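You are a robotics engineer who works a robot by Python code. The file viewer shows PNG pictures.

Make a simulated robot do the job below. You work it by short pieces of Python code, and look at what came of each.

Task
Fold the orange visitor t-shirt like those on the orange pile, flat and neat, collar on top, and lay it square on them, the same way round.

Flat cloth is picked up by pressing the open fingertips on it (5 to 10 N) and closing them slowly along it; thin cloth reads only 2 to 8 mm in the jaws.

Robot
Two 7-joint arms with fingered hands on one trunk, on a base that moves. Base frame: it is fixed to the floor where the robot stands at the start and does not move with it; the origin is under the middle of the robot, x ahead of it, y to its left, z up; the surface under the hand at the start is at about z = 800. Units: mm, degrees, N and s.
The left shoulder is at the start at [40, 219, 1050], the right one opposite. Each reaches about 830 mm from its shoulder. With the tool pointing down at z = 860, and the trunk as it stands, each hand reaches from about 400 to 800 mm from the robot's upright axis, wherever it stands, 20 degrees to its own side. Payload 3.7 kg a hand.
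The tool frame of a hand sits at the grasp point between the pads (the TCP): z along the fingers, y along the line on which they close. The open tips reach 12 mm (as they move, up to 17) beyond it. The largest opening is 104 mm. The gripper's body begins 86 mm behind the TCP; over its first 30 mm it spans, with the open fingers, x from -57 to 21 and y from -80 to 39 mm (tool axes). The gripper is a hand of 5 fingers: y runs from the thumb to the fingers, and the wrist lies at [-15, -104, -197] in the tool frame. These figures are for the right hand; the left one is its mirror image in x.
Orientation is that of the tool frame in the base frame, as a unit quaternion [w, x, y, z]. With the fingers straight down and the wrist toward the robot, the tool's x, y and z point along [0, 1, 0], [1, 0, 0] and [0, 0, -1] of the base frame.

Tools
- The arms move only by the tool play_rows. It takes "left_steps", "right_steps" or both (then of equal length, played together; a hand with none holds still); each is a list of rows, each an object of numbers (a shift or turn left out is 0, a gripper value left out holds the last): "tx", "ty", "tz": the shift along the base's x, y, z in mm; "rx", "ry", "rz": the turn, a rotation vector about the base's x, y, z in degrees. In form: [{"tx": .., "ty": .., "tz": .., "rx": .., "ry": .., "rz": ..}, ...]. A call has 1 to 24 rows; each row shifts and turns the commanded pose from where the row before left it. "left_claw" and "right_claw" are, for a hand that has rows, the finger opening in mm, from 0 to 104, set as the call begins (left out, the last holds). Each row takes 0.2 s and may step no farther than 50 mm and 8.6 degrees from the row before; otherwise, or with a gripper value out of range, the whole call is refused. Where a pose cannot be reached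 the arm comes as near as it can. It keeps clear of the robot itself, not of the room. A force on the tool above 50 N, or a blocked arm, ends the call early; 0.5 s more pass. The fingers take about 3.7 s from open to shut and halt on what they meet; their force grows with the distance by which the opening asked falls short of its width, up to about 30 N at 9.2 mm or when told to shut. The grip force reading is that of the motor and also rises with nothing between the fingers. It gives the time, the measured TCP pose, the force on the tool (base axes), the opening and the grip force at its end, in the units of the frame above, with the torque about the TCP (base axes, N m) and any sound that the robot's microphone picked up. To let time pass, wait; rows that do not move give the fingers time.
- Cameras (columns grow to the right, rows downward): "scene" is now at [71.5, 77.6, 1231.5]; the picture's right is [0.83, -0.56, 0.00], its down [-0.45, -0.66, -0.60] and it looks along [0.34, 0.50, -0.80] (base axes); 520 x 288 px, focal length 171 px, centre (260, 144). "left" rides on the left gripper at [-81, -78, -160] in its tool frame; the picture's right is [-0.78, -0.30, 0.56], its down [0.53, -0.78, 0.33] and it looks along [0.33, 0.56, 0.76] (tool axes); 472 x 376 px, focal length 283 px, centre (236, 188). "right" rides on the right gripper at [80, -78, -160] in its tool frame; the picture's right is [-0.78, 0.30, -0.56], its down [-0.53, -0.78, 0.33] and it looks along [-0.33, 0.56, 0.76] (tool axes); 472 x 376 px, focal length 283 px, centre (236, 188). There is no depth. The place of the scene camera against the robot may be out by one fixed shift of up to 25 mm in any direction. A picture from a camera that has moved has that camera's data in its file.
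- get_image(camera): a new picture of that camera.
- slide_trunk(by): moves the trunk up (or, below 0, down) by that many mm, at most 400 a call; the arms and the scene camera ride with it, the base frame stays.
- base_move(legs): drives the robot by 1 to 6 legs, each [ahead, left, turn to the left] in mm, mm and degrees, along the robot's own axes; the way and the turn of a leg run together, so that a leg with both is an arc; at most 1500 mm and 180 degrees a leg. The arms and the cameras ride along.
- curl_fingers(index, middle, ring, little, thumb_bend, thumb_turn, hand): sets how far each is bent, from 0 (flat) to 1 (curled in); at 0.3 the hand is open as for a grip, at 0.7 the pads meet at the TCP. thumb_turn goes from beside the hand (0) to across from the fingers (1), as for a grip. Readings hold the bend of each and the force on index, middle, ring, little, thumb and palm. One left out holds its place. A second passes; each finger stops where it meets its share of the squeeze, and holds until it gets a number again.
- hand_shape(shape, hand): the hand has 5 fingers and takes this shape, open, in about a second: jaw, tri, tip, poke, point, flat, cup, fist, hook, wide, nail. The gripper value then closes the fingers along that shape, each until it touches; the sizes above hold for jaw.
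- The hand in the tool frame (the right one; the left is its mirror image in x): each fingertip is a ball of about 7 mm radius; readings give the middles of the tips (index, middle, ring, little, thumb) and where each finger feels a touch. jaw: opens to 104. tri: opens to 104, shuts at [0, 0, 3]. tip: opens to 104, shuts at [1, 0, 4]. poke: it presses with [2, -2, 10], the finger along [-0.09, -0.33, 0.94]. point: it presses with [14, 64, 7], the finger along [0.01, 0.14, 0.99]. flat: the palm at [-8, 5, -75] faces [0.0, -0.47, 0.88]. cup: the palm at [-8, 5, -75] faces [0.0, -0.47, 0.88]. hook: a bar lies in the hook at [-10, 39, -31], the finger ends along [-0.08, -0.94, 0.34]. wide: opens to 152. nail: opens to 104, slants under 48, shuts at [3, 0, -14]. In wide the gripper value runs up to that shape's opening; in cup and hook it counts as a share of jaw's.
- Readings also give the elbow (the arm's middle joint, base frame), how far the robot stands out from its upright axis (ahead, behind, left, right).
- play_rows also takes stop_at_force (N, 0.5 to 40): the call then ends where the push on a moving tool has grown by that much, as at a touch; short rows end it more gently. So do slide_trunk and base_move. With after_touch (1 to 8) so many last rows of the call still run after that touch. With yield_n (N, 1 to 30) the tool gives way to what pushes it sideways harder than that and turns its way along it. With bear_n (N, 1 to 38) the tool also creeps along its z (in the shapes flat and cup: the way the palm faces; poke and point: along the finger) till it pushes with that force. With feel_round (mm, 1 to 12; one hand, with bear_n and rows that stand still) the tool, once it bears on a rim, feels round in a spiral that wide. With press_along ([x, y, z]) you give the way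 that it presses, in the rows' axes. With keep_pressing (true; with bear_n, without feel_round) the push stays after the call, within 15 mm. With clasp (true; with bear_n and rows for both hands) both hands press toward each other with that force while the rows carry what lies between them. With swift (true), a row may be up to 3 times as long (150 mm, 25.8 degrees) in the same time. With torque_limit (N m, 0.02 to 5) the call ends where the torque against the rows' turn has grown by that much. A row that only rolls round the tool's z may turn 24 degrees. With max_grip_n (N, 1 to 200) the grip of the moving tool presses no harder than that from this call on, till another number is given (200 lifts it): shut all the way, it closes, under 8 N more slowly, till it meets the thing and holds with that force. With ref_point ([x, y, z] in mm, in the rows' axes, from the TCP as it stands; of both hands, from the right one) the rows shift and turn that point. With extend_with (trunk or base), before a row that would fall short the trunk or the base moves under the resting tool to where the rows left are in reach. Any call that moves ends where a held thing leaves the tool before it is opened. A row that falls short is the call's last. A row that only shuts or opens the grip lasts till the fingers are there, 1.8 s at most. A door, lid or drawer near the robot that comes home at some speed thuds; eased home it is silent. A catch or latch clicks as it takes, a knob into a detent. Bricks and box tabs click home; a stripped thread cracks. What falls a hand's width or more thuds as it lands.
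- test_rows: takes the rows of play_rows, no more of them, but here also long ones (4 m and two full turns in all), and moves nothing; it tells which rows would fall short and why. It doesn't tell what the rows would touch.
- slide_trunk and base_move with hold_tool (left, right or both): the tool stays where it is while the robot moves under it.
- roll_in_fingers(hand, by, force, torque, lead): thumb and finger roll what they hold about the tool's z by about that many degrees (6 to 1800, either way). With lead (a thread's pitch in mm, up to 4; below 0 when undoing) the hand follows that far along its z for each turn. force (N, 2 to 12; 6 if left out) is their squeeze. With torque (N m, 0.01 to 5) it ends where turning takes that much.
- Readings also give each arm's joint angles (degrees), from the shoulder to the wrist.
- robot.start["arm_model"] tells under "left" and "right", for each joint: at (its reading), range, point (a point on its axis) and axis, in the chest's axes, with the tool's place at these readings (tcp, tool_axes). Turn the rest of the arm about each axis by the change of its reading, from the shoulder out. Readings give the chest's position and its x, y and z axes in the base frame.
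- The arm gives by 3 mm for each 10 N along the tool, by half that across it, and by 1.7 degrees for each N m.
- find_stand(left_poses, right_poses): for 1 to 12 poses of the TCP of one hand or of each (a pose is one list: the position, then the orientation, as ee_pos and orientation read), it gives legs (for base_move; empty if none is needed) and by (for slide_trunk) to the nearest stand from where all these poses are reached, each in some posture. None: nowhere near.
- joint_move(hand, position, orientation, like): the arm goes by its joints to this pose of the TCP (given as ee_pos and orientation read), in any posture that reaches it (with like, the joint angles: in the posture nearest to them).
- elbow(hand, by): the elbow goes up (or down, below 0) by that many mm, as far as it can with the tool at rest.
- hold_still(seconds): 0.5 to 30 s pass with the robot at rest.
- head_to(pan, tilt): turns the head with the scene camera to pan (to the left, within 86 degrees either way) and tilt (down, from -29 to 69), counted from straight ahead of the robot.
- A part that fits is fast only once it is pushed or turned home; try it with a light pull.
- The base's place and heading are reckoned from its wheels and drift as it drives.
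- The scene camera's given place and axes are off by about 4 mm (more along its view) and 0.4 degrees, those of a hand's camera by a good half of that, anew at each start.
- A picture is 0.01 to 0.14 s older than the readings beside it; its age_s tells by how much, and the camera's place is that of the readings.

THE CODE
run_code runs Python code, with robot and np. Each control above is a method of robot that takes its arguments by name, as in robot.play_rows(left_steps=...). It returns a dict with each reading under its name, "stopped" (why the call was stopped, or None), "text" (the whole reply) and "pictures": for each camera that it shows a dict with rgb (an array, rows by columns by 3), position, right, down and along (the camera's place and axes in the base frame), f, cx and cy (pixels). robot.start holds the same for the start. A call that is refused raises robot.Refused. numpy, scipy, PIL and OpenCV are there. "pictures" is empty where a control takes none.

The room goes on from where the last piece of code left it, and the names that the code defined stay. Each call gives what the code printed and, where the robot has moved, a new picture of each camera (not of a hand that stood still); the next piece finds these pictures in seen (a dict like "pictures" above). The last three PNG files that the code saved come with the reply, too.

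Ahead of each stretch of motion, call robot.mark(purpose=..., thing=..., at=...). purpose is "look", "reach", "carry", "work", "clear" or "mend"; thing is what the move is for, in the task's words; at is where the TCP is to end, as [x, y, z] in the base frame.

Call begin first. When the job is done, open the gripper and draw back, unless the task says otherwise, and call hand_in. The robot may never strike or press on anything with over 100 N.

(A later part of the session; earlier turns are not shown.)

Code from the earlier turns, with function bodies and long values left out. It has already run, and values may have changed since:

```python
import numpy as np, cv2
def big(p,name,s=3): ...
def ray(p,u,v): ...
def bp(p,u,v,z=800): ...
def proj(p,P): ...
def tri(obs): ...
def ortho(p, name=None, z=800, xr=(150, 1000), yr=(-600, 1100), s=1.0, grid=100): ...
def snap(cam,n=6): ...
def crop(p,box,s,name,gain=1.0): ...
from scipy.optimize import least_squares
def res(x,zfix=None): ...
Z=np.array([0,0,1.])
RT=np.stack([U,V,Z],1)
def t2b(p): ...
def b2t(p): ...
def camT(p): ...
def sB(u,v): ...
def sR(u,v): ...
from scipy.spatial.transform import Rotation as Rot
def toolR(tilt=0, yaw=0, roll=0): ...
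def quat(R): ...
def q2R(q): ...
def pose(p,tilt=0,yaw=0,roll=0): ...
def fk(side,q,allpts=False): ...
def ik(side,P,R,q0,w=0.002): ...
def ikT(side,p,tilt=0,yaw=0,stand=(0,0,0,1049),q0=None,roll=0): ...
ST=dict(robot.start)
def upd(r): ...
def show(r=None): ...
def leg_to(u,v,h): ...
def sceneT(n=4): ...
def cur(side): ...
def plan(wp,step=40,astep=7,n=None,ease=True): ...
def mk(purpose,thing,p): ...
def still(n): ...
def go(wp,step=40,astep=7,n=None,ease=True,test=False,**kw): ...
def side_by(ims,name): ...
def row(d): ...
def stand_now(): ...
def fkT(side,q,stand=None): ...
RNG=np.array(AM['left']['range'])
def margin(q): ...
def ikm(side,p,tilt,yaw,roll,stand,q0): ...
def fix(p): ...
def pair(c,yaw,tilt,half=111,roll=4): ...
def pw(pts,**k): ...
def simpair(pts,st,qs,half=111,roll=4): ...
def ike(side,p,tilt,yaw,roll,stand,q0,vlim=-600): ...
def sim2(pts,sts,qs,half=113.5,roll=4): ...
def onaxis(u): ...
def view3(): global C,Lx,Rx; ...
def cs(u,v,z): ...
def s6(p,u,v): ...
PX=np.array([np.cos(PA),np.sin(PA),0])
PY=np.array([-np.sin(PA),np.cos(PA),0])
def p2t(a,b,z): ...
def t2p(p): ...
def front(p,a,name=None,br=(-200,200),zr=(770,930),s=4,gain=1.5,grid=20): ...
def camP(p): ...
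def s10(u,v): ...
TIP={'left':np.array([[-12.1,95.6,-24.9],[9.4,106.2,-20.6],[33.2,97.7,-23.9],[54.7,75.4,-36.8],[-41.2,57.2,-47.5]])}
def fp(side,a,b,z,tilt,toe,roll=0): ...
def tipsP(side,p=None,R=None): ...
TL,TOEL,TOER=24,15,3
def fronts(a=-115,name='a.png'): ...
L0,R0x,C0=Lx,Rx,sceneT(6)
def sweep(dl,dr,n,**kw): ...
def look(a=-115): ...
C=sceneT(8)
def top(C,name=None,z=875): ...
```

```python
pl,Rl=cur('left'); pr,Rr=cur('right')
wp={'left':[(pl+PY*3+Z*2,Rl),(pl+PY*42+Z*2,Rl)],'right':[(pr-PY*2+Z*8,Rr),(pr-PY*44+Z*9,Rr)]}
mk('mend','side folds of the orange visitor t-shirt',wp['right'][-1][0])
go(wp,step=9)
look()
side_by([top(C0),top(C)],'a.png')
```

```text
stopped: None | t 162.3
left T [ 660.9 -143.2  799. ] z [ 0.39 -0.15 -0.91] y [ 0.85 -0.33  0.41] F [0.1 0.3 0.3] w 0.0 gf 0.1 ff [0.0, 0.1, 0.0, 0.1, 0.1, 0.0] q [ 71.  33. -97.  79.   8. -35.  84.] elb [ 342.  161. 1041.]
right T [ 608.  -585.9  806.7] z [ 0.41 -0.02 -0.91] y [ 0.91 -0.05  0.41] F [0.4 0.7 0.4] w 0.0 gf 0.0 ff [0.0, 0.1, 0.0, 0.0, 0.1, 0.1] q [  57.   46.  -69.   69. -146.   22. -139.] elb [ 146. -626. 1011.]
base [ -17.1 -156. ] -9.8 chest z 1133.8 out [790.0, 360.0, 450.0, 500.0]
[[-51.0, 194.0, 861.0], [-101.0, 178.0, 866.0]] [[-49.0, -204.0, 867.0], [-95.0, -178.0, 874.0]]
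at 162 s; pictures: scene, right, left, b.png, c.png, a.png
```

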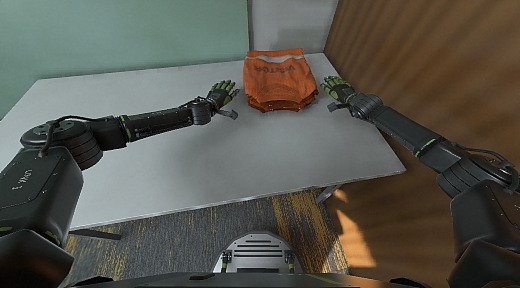

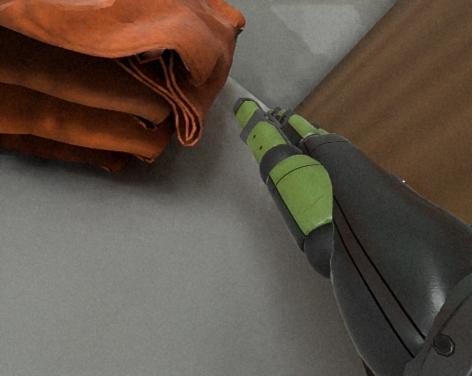

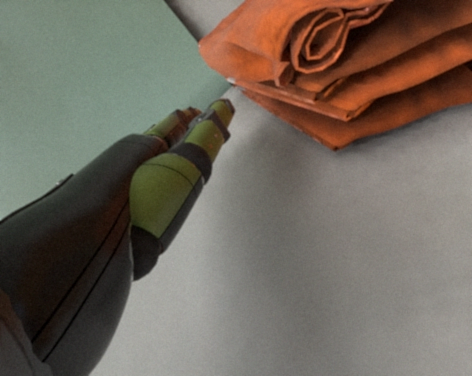

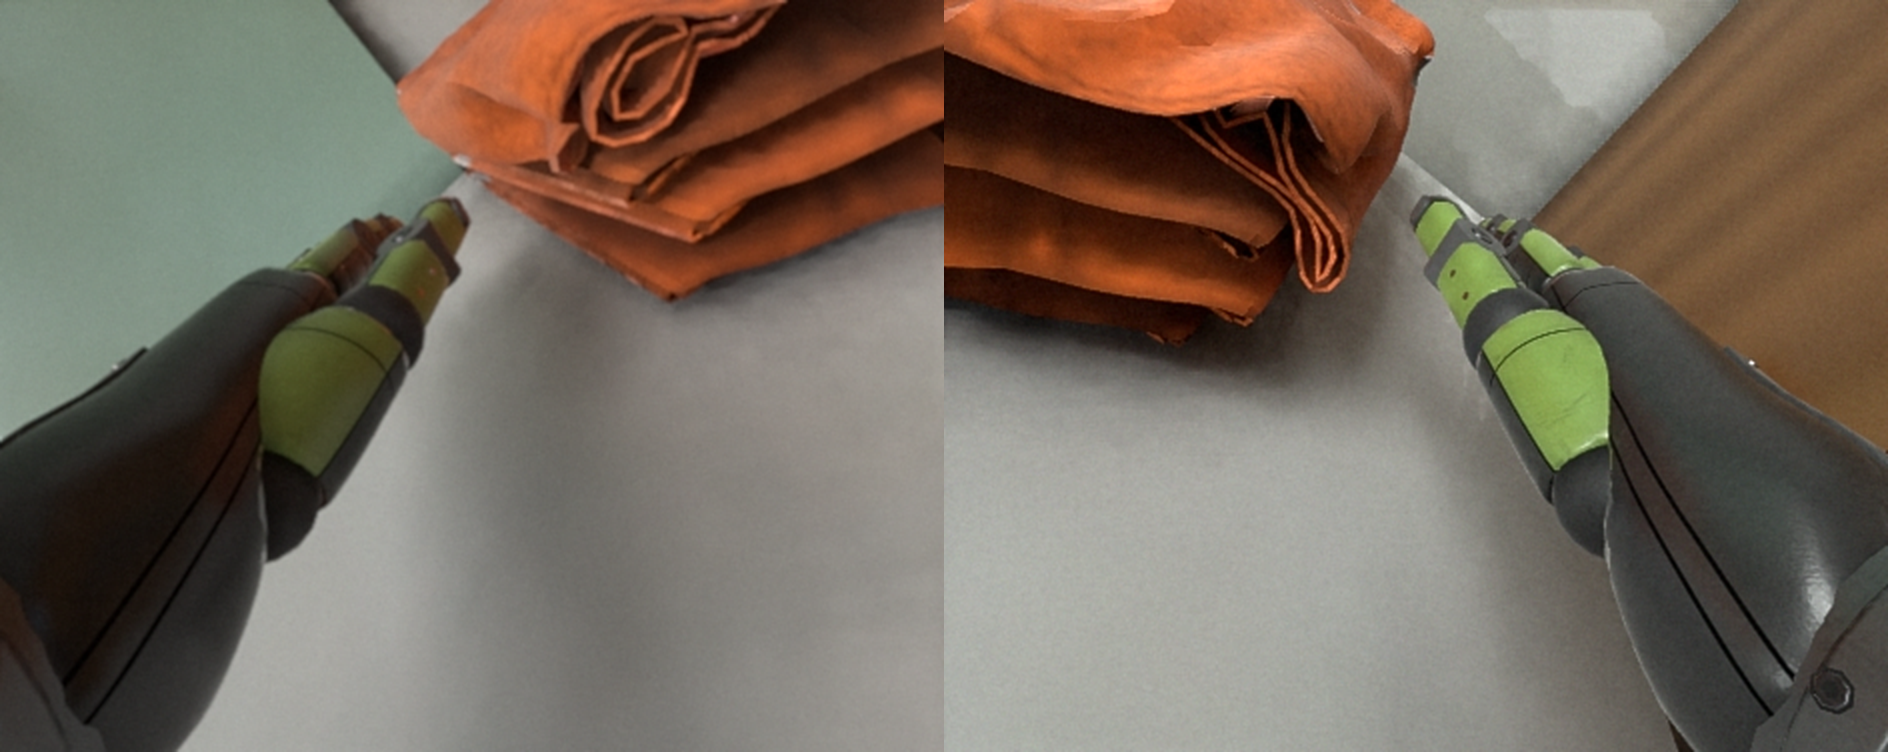

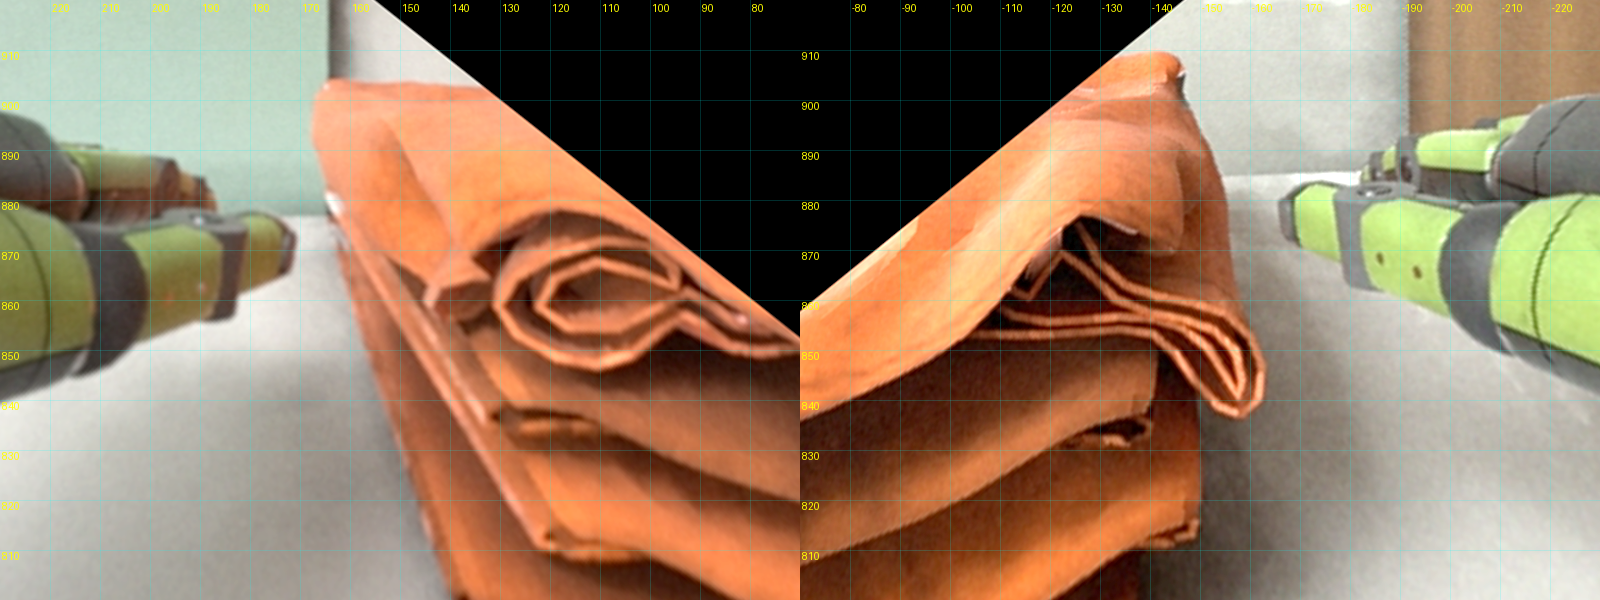

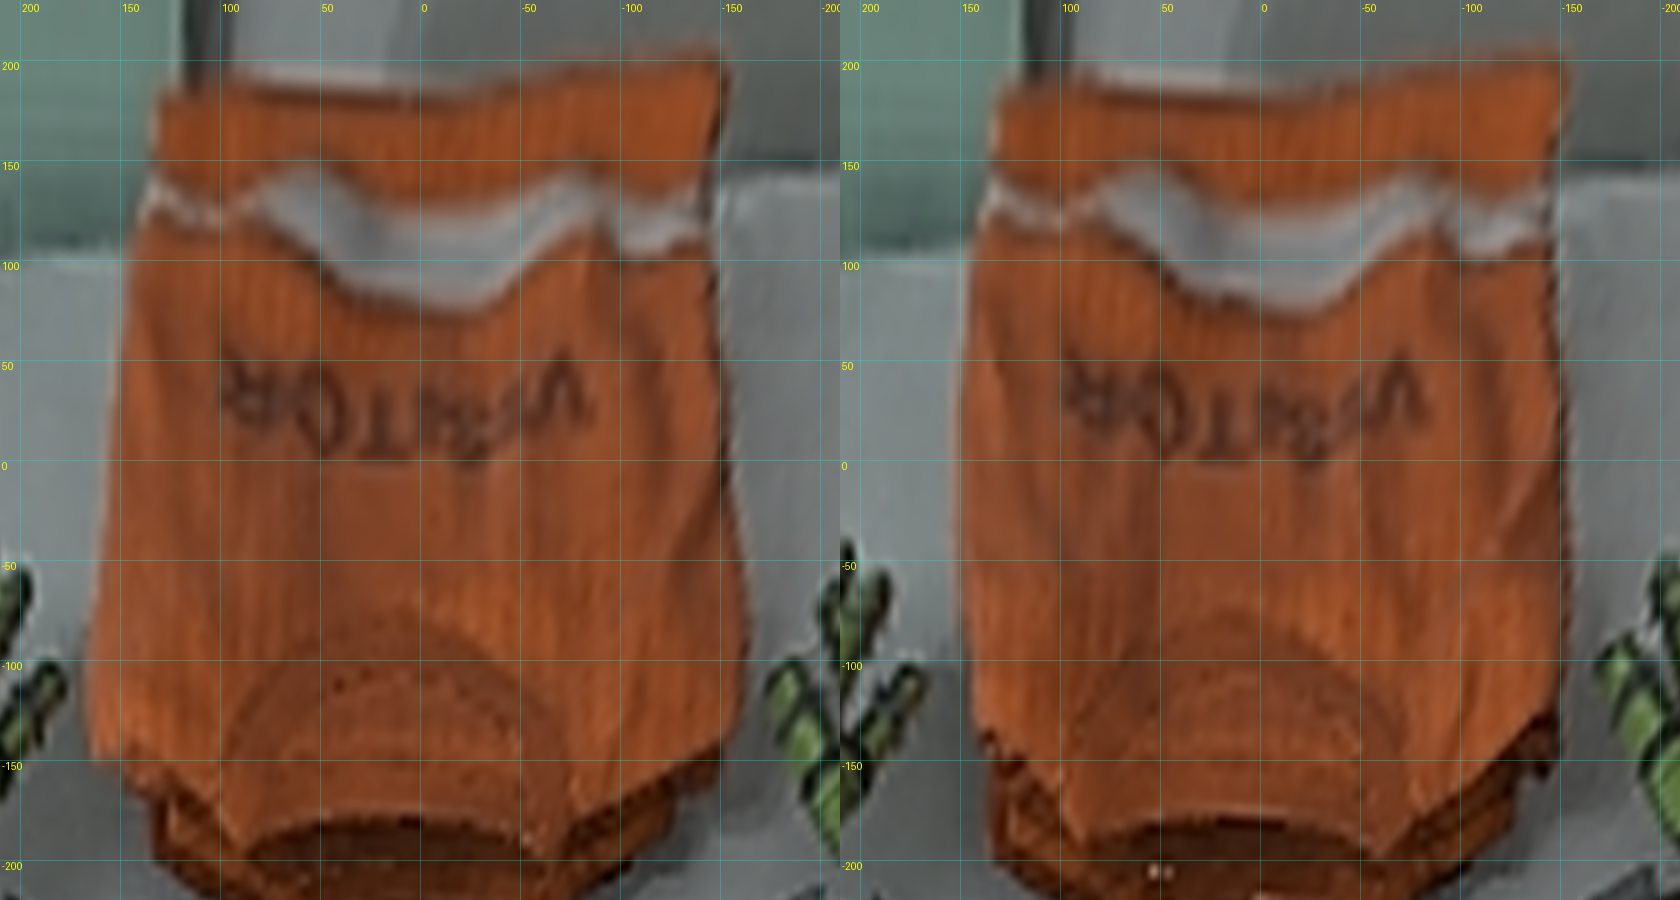

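```python
def edgeR(side,phi=90,toe=0,pitch=0):
    sg=1 if side=='right' else -1
    yaw=-6.3+sg*toe
    return RT@Rot.from_euler('z',yaw,degrees=True).as_matrix()@Rot.from_euler('y',pitch,degrees=True).as_matrix()@Rot.from_euler('x',sg*phi,degrees=True).as_matrix()@RT.T@toolR(28,0,0)
def ep(side,a,b,z,R,k=3):
    return p2t(a,b,z)-RT.T@R@TIP[side][k],R
def ikR(side,p,R,q0,st=None):
    st=st or stand_now(); Rb=Rot.from_euler('z',st[2],degrees=True).as_matrix(); o=np.array([st[0],st[1],st[3]])
    P=Rb.T@(np.array(p,float)-o); Rr=Rb.T@RT.T@R
    def f(q):
        p_,r=fk(side,q); m=np.minimum(q-RNG[:,0],RNG[:,1]-q)
        return np.r_[p_-P,Rot.from_matrix(r@Rr.T).as_rotvec()*300,0.002*(q-q0),0.03*np.maximum(0,12-m)]
    s=least_squares(f,np.clip(q0,RNG[:,0]+1.1,RNG[:,1]-1.1),bounds=(RNG[:,0]+1,RNG[:,1]-1)); return s.x,np.linalg.norm(s.fun[:6])
paths={'right':[(-40,-255,868,30,1),(5,-215,852,65,-1),(35,-184,836,90,-2),(35,-145,861,90,-2)],
       'left':[(-30,245,868,30,10),(10,208,864,65,4),(35,178,861,90,-2),(35,146,861,90,-2)]}
for side in paths:
    q=np.array(ST[side+'_joint angles'],float); print(side,tipsP(side).round().tolist())
    for a,b,z,phi,toe in paths[side]:
        p,R=ep(side,a,b,z,edgeR(side,phi,toe)); q,e=ikR(side,p,R,q); pts=fkT(side,q)[2]
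        cam=t2p(p+RT.T@R@np.array([80 if side=='right' else -81,-78,-160]))
        print(' ',q.round(),'e%.0f m%.0f'%(e,margin(q)),'elb',pts[3].round(),'wr',pts[5].round(),'wrP',t2p(pts[5]).round(),'cam',cam.round(),'\n     tips',tipsP(side,p,R).round().tolist())
```

```text
right [[-49.0, -204.0, 867.0], [-38.0, -227.0, 868.0], [-45.0, -248.0, 869.0], [-69.0, -272.0, 870.0], [-95.0, -178.0, 874.0]]
  [  62.   41.  -75.   57.  -91.    7. -163.] e0 m9 elb [ 174. -613. 1018.] wr [ 457. -603.  939.] wrP [-274. -254.  939.] cam [-235. -161.  969.] 
     tips [[-17.0, -196.0, 901.0], [-7.0, -217.0, 890.0], [-15.0, -236.0, 880.0], [-40.0, -255.0, 868.0], [-62.0, -175.0, 918.0]]
  [  49.   22.  -27.   47.  -90.   23. -171.] e28 m1 elb [ 198. -536.  951.] wr [ 487. -582.  934.] wrP [-246. -230.  934.] cam [-188. -189.  990.] 
     tips [[29.0, -187.0, 912.0], [39.0, -198.0, 891.0], [31.0, -207.0, 873.0], [5.0, -215.0, 852.0], [-15.0, -177.0, 939.0]]
  [  49.   11.   -3.   40.  -90.   30. -171.] e50 m1 elb [ 220. -485.  944.] wr [ 500. -569.  918.] wrP [-235. -215.  918.] cam [-159. -216.  971.] 
     tips [[59.0, -184.0, 903.0], [69.0, -186.0, 879.0], [60.0, -186.0, 858.0], [35.0, -184.0, 836.0], [14.0, -186.0, 931.0]]
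  [  50.    8.   -5.   40.  -90.   28. -171.] e34 m1 elb [ 229. -471.  948.] wr [ 514. -539.  929.] wrP [-224. -184.  929.] cam [-159. -177.  996.] 
     tips [[59.0, -145.0, 928.0], [69.0, -147.0, 904.0], [60.0, -147.0, 884.0], [35.0, -145.0, 861.0], [14.0, -147.0, 956.0]]
left [[-51.0, 194.0, 861.0], [-34.0, 212.0, 862.0], [-37.0, 238.0, 861.0], [-55.0, 264.0, 863.0], [-101.0, 178.0, 866.0]]
  [ 62.  29. -79.  71.   6. -23. 101.] e0 m52 elb [ 334.  139. 1003.] wr [527. -73. 938.] wrP [-263.  281.  938.] cam [-239.  182.  968.] 
     tips [[-18.0, 185.0, 901.0], [-4.0, 201.0, 891.0], [-9.0, 223.0, 878.0], [-30.0, 245.0, 868.0], [-66.0, 168.0, 917.0]]
  [ 54.  15. -56.  52.   8.  -7. 110.] e0 m38 elb [326.  69. 962.] wr [565. -98. 924.] wrP [-222.  260.  924.] cam [-186.  198. 1002.] 
     tips [[30.0, 178.0, 924.0], [42.0, 188.0, 905.0], [34.0, 197.0, 883.0], [10.0, 208.0, 864.0], [-15.0, 171.0, 951.0]]
  [ 54.  -0. -34.  31.  13.   9. 104.] e0 m23 elb [322. -11. 963.] wr [ 581. -133.  900.] wrP [-202.  228.  900.] cam [-161.  209.  996.] 
     tips [[57.0, 178.0, 927.0], [68.0, 180.0, 906.0], [59.0, 179.0, 882.0], [35.0, 178.0, 861.0], [13.0, 179.0, 956.0]]
  [ 57.  -6. -31.  23.  13.  12. 100.] e0 m17 elb [322. -42. 978.] wr [ 577. -164.  900.] wrP [-202.  196.  900.] cam [-161.  177.  996.] 
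     tips [[57.0, 146.0, 927.0], [68.0, 148.0, 906.0], [59.0, 147.0, 882.0], [35.0, 146.0, 861.0], [13.0, 147.0, 956.0]]
at 162 s; pictures: none, as the robot has not moved
```

```python
q0=np.array(ST['right_joint angles'],float)
seeds=[q0,np.array([80,30,-120,50,-110,-20,-80.]),np.array([40,20,-10,55,-140,30,-120.]),np.array([70,30,-90,50,-90,-10,-100.])]
for pitch in (0,10,20,30):
  for toe in (-2,-8):
    for b,z in ((-184,836),(-145,861)):
        p,R=ep('right',20,b,z,edgeR('right',90,toe,pitch)); out=[]
        for s in seeds:
            q,e=ikR('right',p,R,s)
            if e<2 and q[4]<0 and q[6]<0: out.append((q.round().astype(int).tolist(),fkT('right',q)[2][3].round().astype(int).tolist()))
        print(pitch,toe,b,out[:3])
```

```text
0 -2 -184 []
0 -2 -145 [([66, 17, -86, 21, -143, -31, -47], [253, -506, 1012]), ([72, 16, -118, 21, -108, -35, -53], [261, -504, 1029]), ([71, 16, -114, 21, -112, -35, -53], [260, -505, 1027])]
0 -8 -184 []
0 -8 -145 [([64, 19, -77, 30, -132, -21, -65], [245, -515, 1003]), ([71, 19, -107, 30, -98, -28, -73], [256, -516, 1030]), ([70, 19, -102, 30, -103, -27, -73], [254, -516, 1025])]
10 -2 -184 []
10 -2 -145 [([58, 9, -7, 27, -89, 32, -170], [251, -477, 985]), ([79, 18, -126, 27, -111, -27, -39], [267, -515, 1063]), ([58, 8, -4, 27, -92, 32, -170], [252, -475, 985])]
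10 -8 -184 [([69, 15, -95, 15, -147, -24, -30], [261, -498, 1023]), ([73, 14, -126, 15, -112, -27, -35], [266, -496, 1031]), ([73, 14, -122, 15, -116, -27, -35], [265, -496, 1030])]
10 -8 -145 [([72, 21, -93, 34, -127, -12, -53], [253, -528, 1038]), ([77, 20, -113, 34, -100, -18, -62], [261, -525, 1059]), ([55, 4, 2, 34, -107, 27, -160], [247, -455, 967])]
20 -2 -184 []
20 -2 -145 [([66, 10, -22, 19, -91, 32, -153], [268, -484, 1025]), ([82, 13, -135, 19, -133, -26, -4], [278, -497, 1075]), ([66, 6, 4, 19, -115, 37, -154], [271, -471, 1022])]
20 -8 -184 []
20 -8 -145 [([63, 13, -33, 29, -98, 24, -132], [258, -491, 1008]), ([85, 15, -135, 29, -115, -16, -21], [277, -505, 1092]), ([61, 6, -4, 29, -121, 31, -138], [262, -465, 998])]
30 -2 -184 []
30 -2 -145 []
30 -8 -184 []
30 -8 -145 []
at 162 s; pictures: none, as the robot has not moved
```

```python
TIP['left']=np.array(ST['left_fingertips']); TIP['right']=np.array(ST['right_fingertips'])
Rl=toolR(TL,-6.3-TOEL,0); Rr=toolR(TL,-6.3+TOER,0)
th=lambda side,a,b,z: ep(side,a,b,z,Rl if side=='left' else Rr,4)
wpA={'left':[th('left',-12,174,866)],'right':[th('right',-12,-177,845)]}
wpB={'left':[th('left',-12,158,866),th('left',-12,142,866)],'right':[th('right',-12,-156,854),th('right',-12,-140,865)]}
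rows=plan({s:wpA[s]+wpB[s] for s in wpA},step=30)
t=robot.test_rows(**rows)['text']; print(t)
if t.startswith('every row is in reach'):
    mk('mend','side folds of the orange visitor t-shirt',wpB['right'][-1][0])
    go(wpA,step=30)
    go(wpB,n=7,stop_at_force=8)
    view3(); fronts(-30,'c.png'); print(tipsP('left')[[0,4]].round().tolist(),tipsP('right')[[0,4]].round().tolist())
```

```text
every row is in reach
left fingertips at the last pose, as now bent (base frame): [[843.0, 42.0, 862.0], [855.0, 63.0, 862.0], [847.0, 86.0, 862.0], [823.0, 109.0, 864.0], [796.0, 16.0, 866.0]]
right fingertips at the last pose, as now bent (base frame): [[908.0, -275.0, 860.0], [924.0, -295.0, 859.0], [921.0, -318.0, 861.0], [902.0, -346.0, 862.0], [857.0, -259.0, 865.0]]
stopped: None | t 165.1
left T [ 748.  -158.2  800.8] z [ 0.38 -0.15 -0.92] y [ 0.85 -0.33  0.4 ] F [-0.1  0.3  0.2] w 0.0 gf 0.1 ff [0.1, 0.1, 0.0, 0.1, 0.0, 0.0] q [  76.   18. -105.   46.   27.  -17.   74.] elb [ 365.   76. 1056.]
right T [ 692.2 -594.7  778.4] z [ 0.41 -0.03 -0.91] y [ 0.91 -0.05  0.41] F [1.  0.6 0.2] w 0.0 gf 0.1 ff [0.1, 0.1, 0.0, 0.0, 0.0, 0.1] q [  74.   15. -146.   13. -136.  -13.  -84.] elb [ 260. -502. 1035.]
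base [ -17.1 -156. ] -9.8 chest z 1134.8 out [870.0, 360.0, 370.0, 390.0]
stopped: None | t 168.2
left T [ 744.8 -190.1  799.7] z [ 0.38 -0.15 -0.91] y [ 0.85 -0.33  0.41] F [-0.2  0.3  0.2] w 0.0 gf 0.0 ff [0.0, 0.0, 0.1, 0.0, 0.0, 0.0] q [  75.   13. -104.   43.   26.  -19.   75.] elb [ 365.   52. 1049.]
right T [ 691.9 -557.   799.8] z [ 0.4  -0.02 -0.91] y [ 0.91 -0.05  0.41] F [0.9 0.3 0.2] w 0.0 gf 0.1 ff [0.1, 0.1, 0.1, 0.0, 0.0, 0.1] q [  80.   24. -120.   37. -139.    3. -106.] elb [ 250. -543. 1071.]
base [ -17.1 -156. ] -9.8 chest z 1134.8 out [870.0, 360.0, 340.0, 400.0]
[[38.0, 157.0, 862.0], [-13.0, 142.0, 865.0]] [[31.0, -166.0, 860.0], [-14.0, -140.0, 866.0]]
at 168 s; pictures: scene, right, left, a.png, b.png, c.png
```

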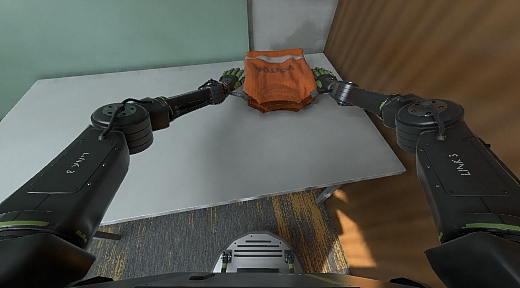

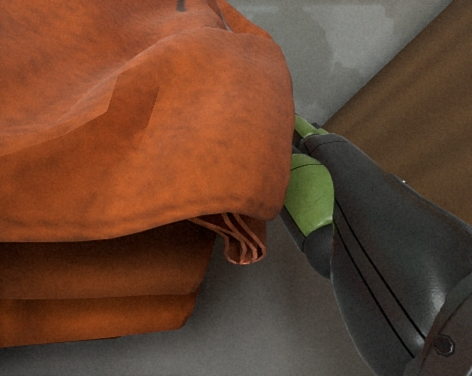

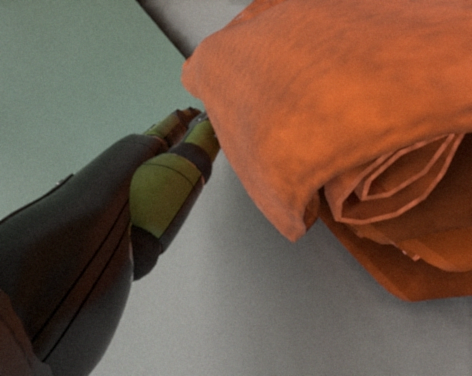

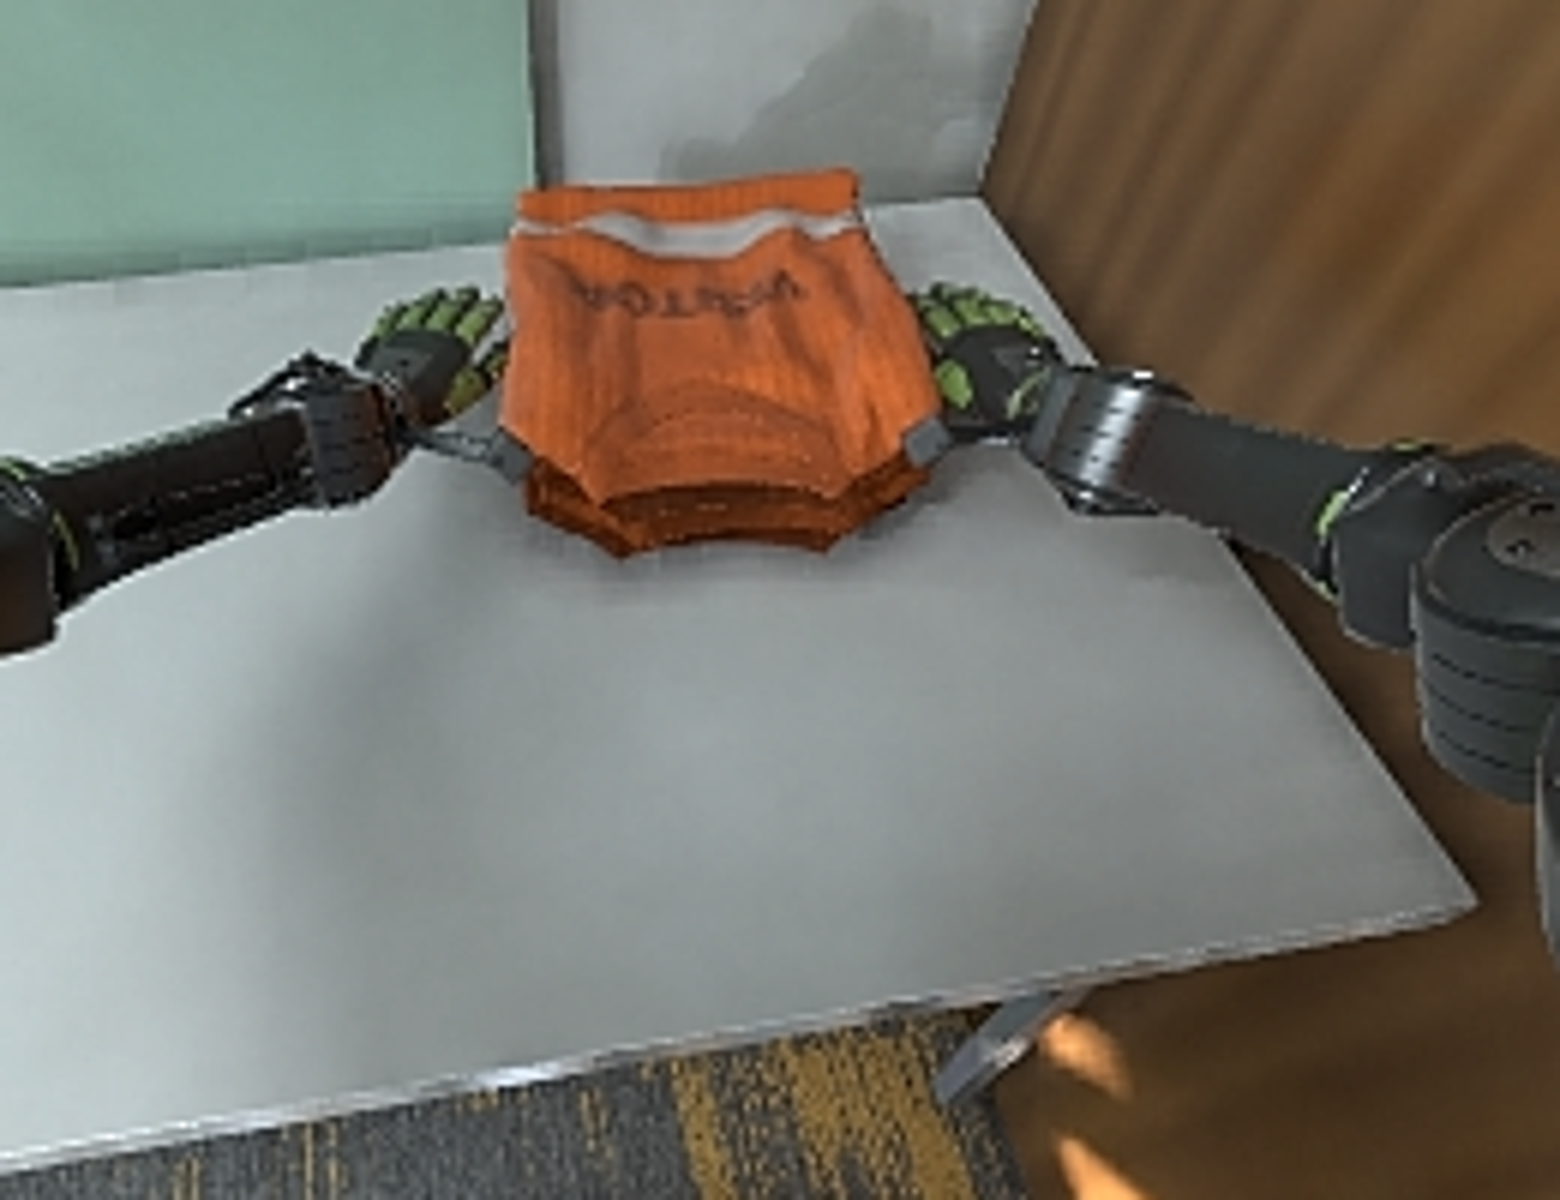

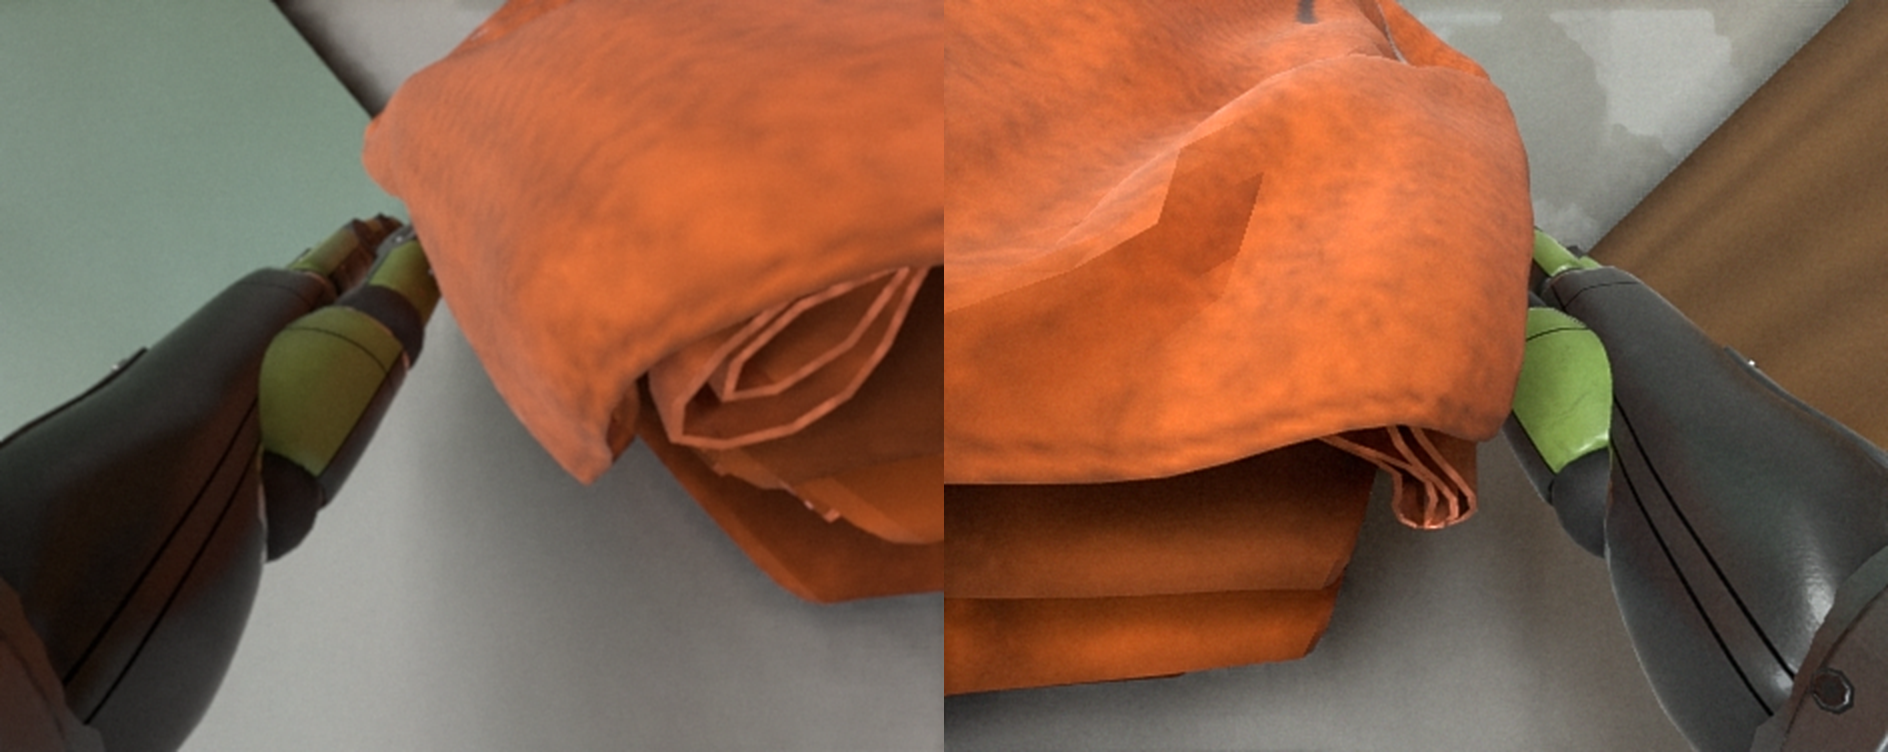

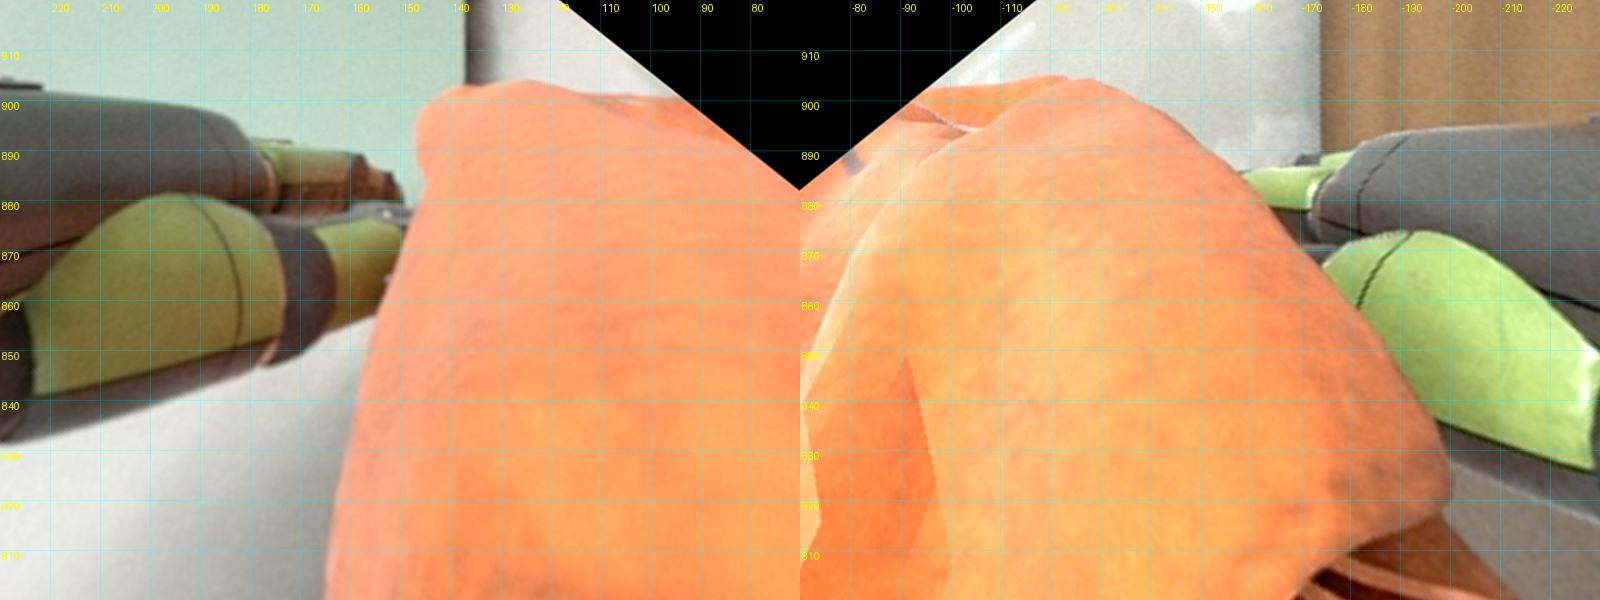

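```python
wp={'left':[th('left',-14,170,864),th('left',-55,178,865),th('left',-101,178,866)],
    'right':[th('right',-14,-172,856),th('right',-55,-184,846),th('right',-101,-182,836)]}
mk('mend','side folds of the orange visitor t-shirt',wp['right'][-1][0])
go(wp,step=16)
look()
side_by([top(C0),top(C)],'a.png')
```

```text
stopped: None | t 171.3
left T [ 660.9 -143.9  801.6] z [ 0.38 -0.15 -0.91] y [ 0.85 -0.33  0.4 ] F [0.  0.  0.1] w 0.0 gf 0.0 ff [0.0, 0.0, 0.0, 0.0, 0.1, 0.1] q [ 72.  33. -97.  79.  10. -36.  83.] elb [ 343.  160. 1044.]
right T [ 600.8 -589.9  769.1] z [ 0.41 -0.03 -0.91] y [ 0.91 -0.05  0.41] F [0.6 0.5 0.2] w 0.0 gf 0.0 ff [0.0, 0.1, 0.0, 0.0, 0.0, 0.1] q [  56.   45.  -75.   65. -155.   16. -128.] elb [ 147. -623. 1006.]
base [ -17.1 -156. ] -9.8 chest z 1133.1 out [780.0, 360.0, 450.0, 500.0]
[[-50.0, 193.0, 863.0], [-101.0, 178.0, 867.0]] [[-56.0, -208.0, 830.0], [-101.0, -182.0, 835.0]]
at 171 s; pictures: scene, right, left, b.png, c.png, a.png
```

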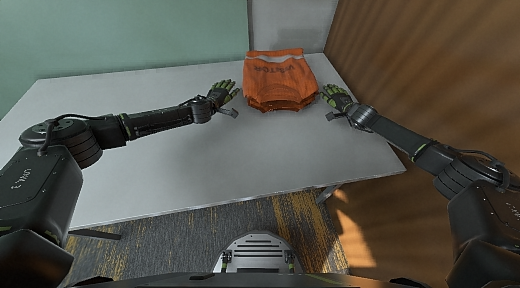

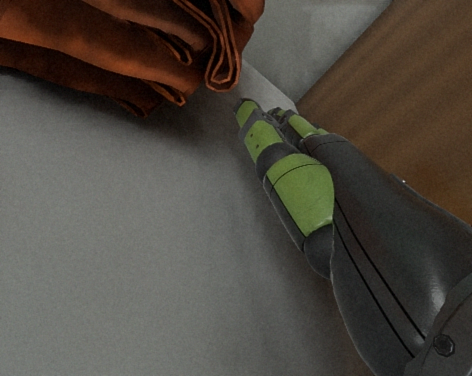

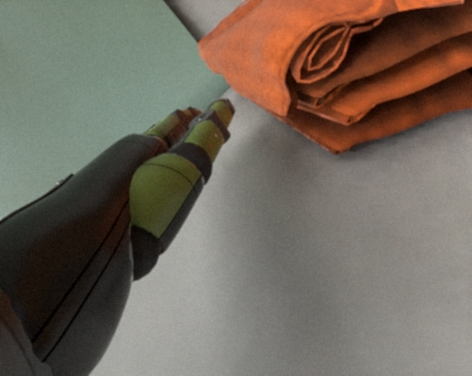

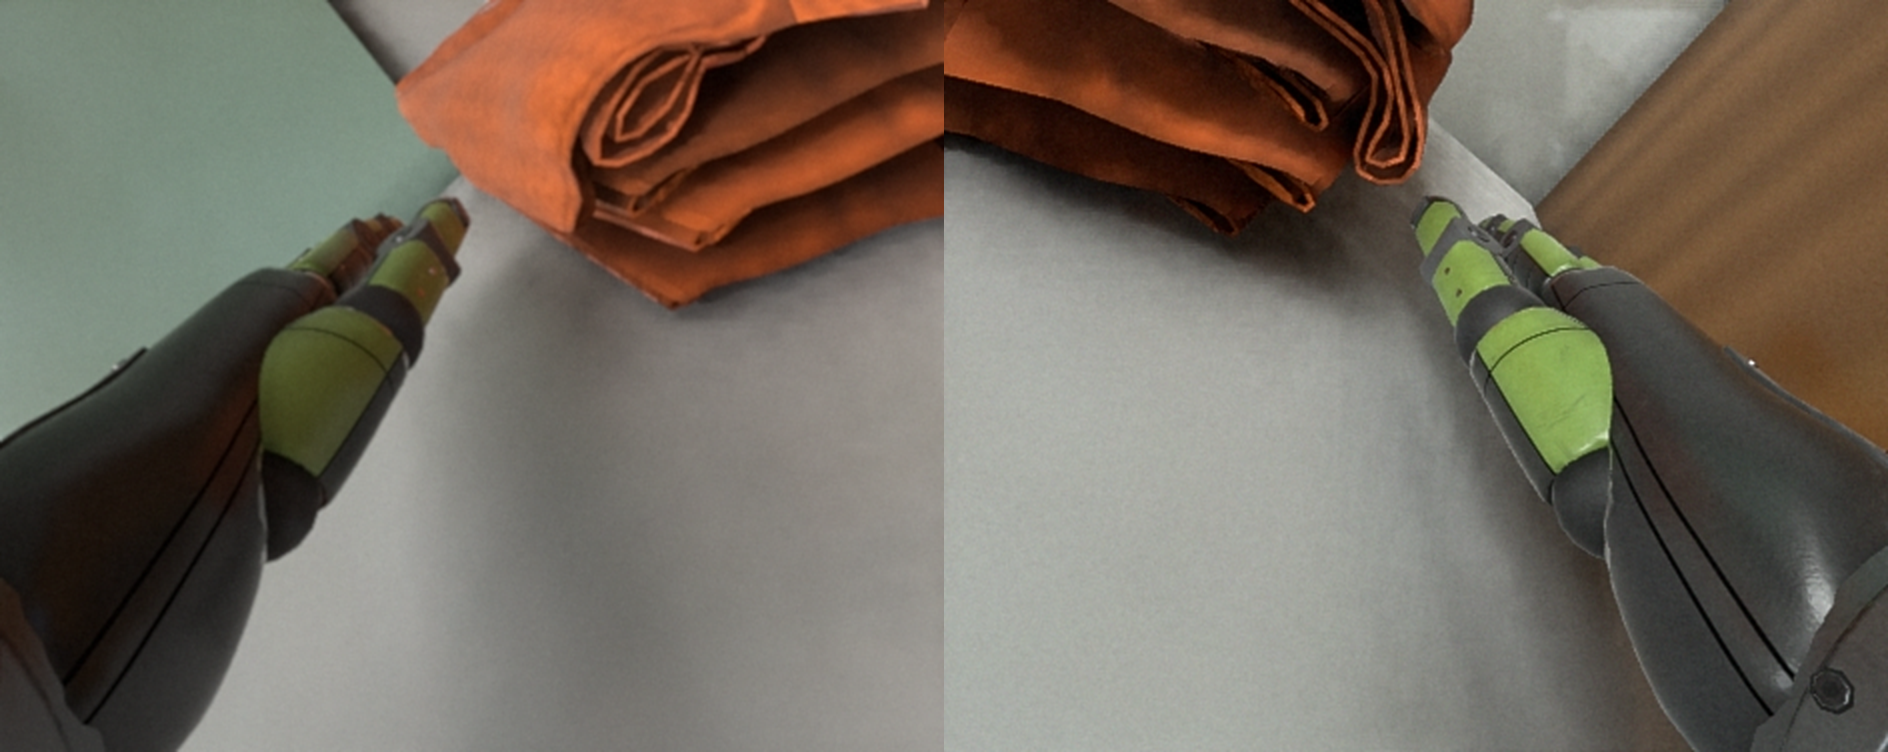

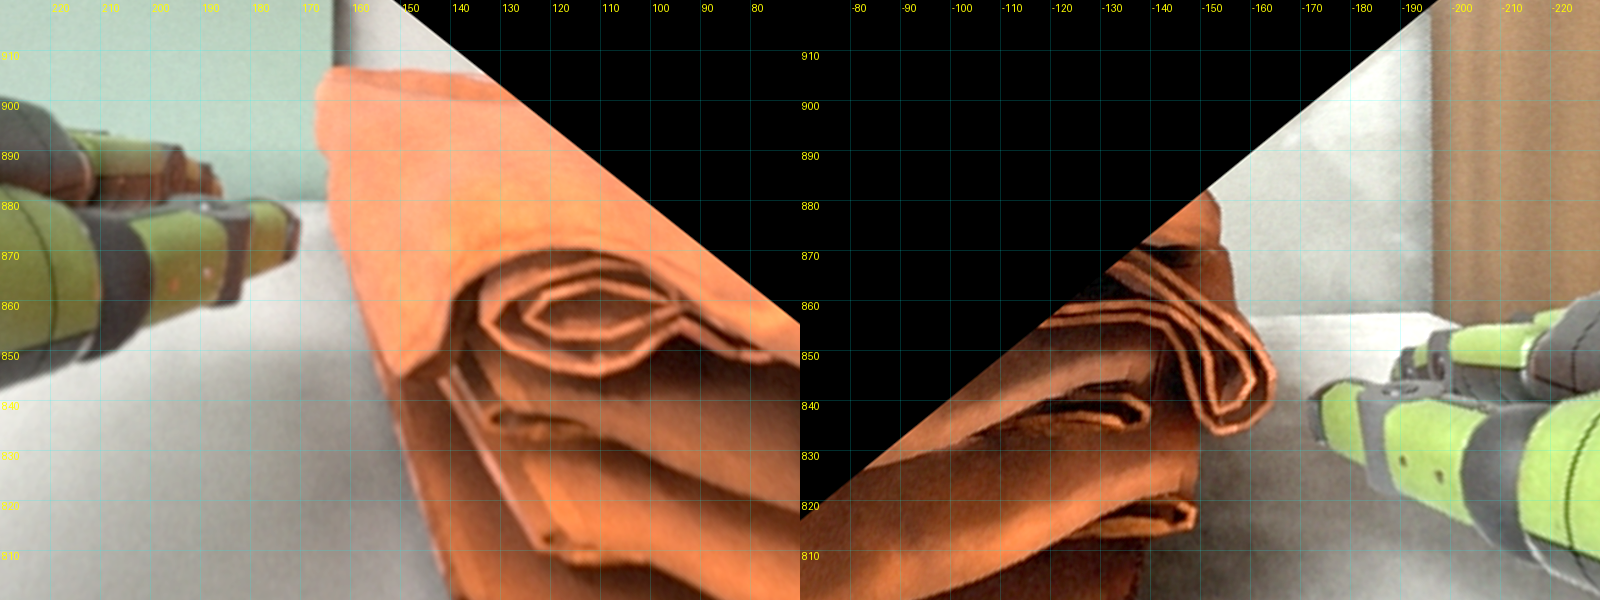

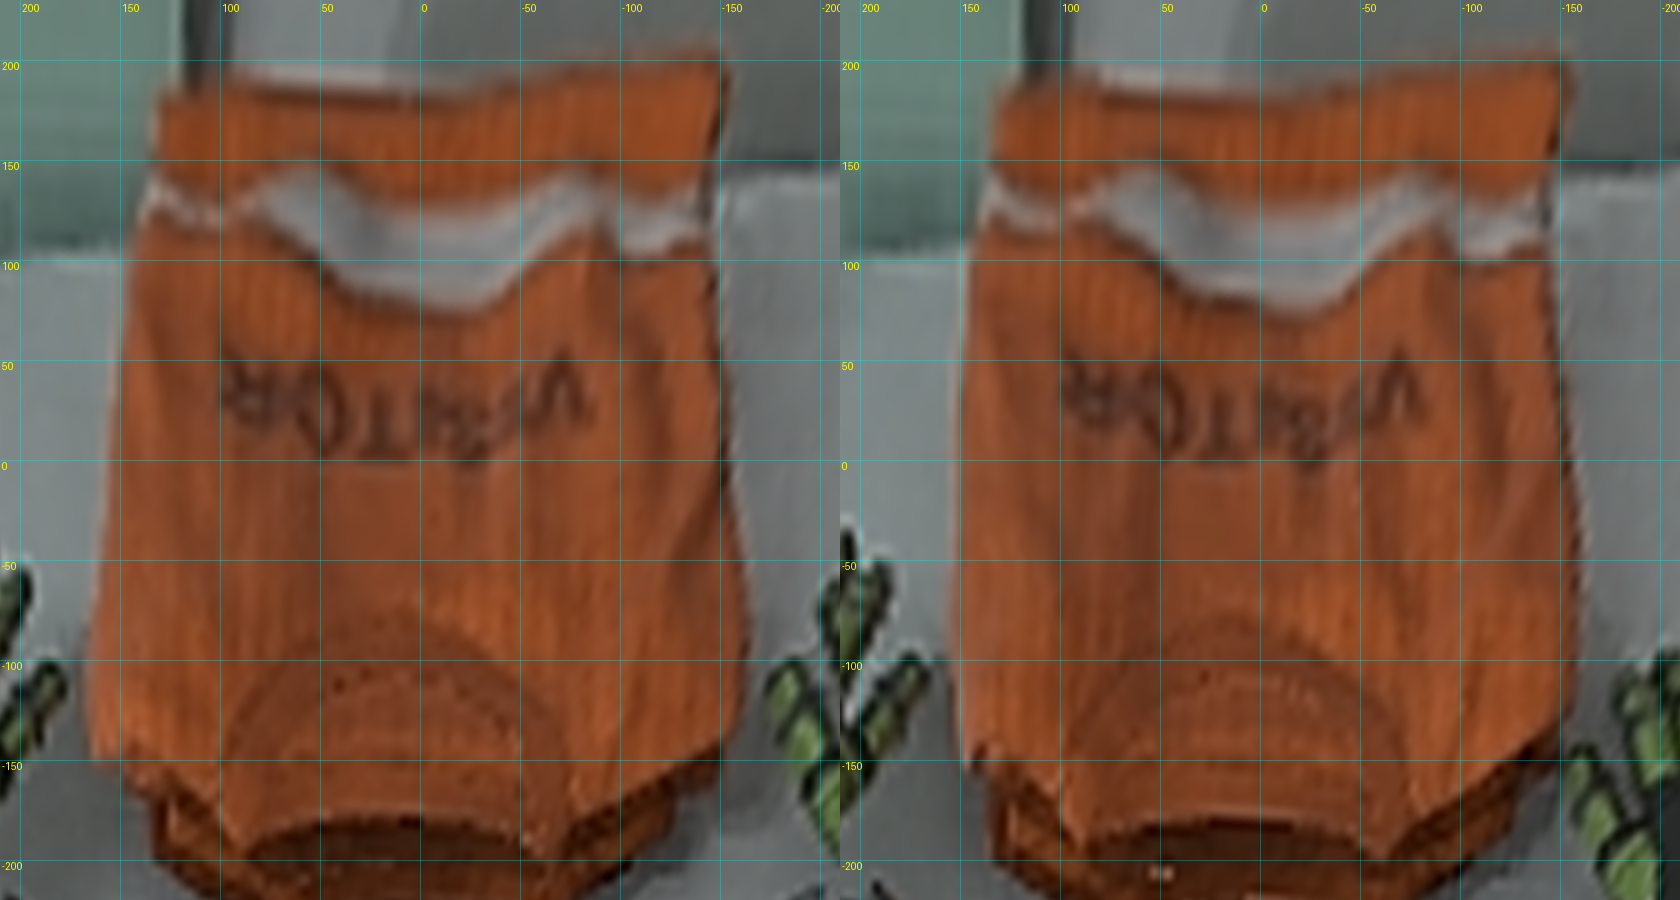

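```python
wp={'left':[th('left',-101,170,864),th('left',-101,162,861),th('left',-101,155,860),th('left',-101,147,862)],
    'right':[th('right',-103,-166,827),th('right',-103,-163,840),th('right',-103,-159,851),th('right',-103,-149,859)]}
mk('mend','side folds of the orange visitor t-shirt',wp['right'][-1][0])
go(wp,step=7,stop_at_force=8)
look()
```

```text
stopped: None | t 174.1
left T [ 657.3 -175.5  795.9] z [ 0.38 -0.15 -0.92] y [ 0.85 -0.33  0.4 ] F [0.2 1.2 0.2] w 0.0 gf 0.1 ff [0.1, 0.0, 0.0, 0.0, 0.0, 0.0] q [ 71.  28. -97.  77.   9. -38.  85.] elb [ 350.  136. 1038.]
right T [ 603.4 -557.4  793.8] z [ 0.41 -0.03 -0.91] y [ 0.91 -0.05  0.41] F [0.8 0.2 0.2] w 0.0 gf 0.0 ff [0.0, 0.1, 0.1, 0.1, 0.0, 0.0] q [  55.   44.  -69.   72. -156.   24. -130.] elb [ 146. -621. 1002.]
base [ -17.1 -156. ] -9.8 chest z 1134.5 out [780.0, 360.0, 420.0, 500.0]
[[-50.0, 162.0, 857.0], [-101.0, 147.0, 861.0]] [[-57.0, -176.0, 854.0], [-102.0, -149.0, 860.0]]
at 174 s; pictures: scene, right, left, a.png, b.png, c.png
```

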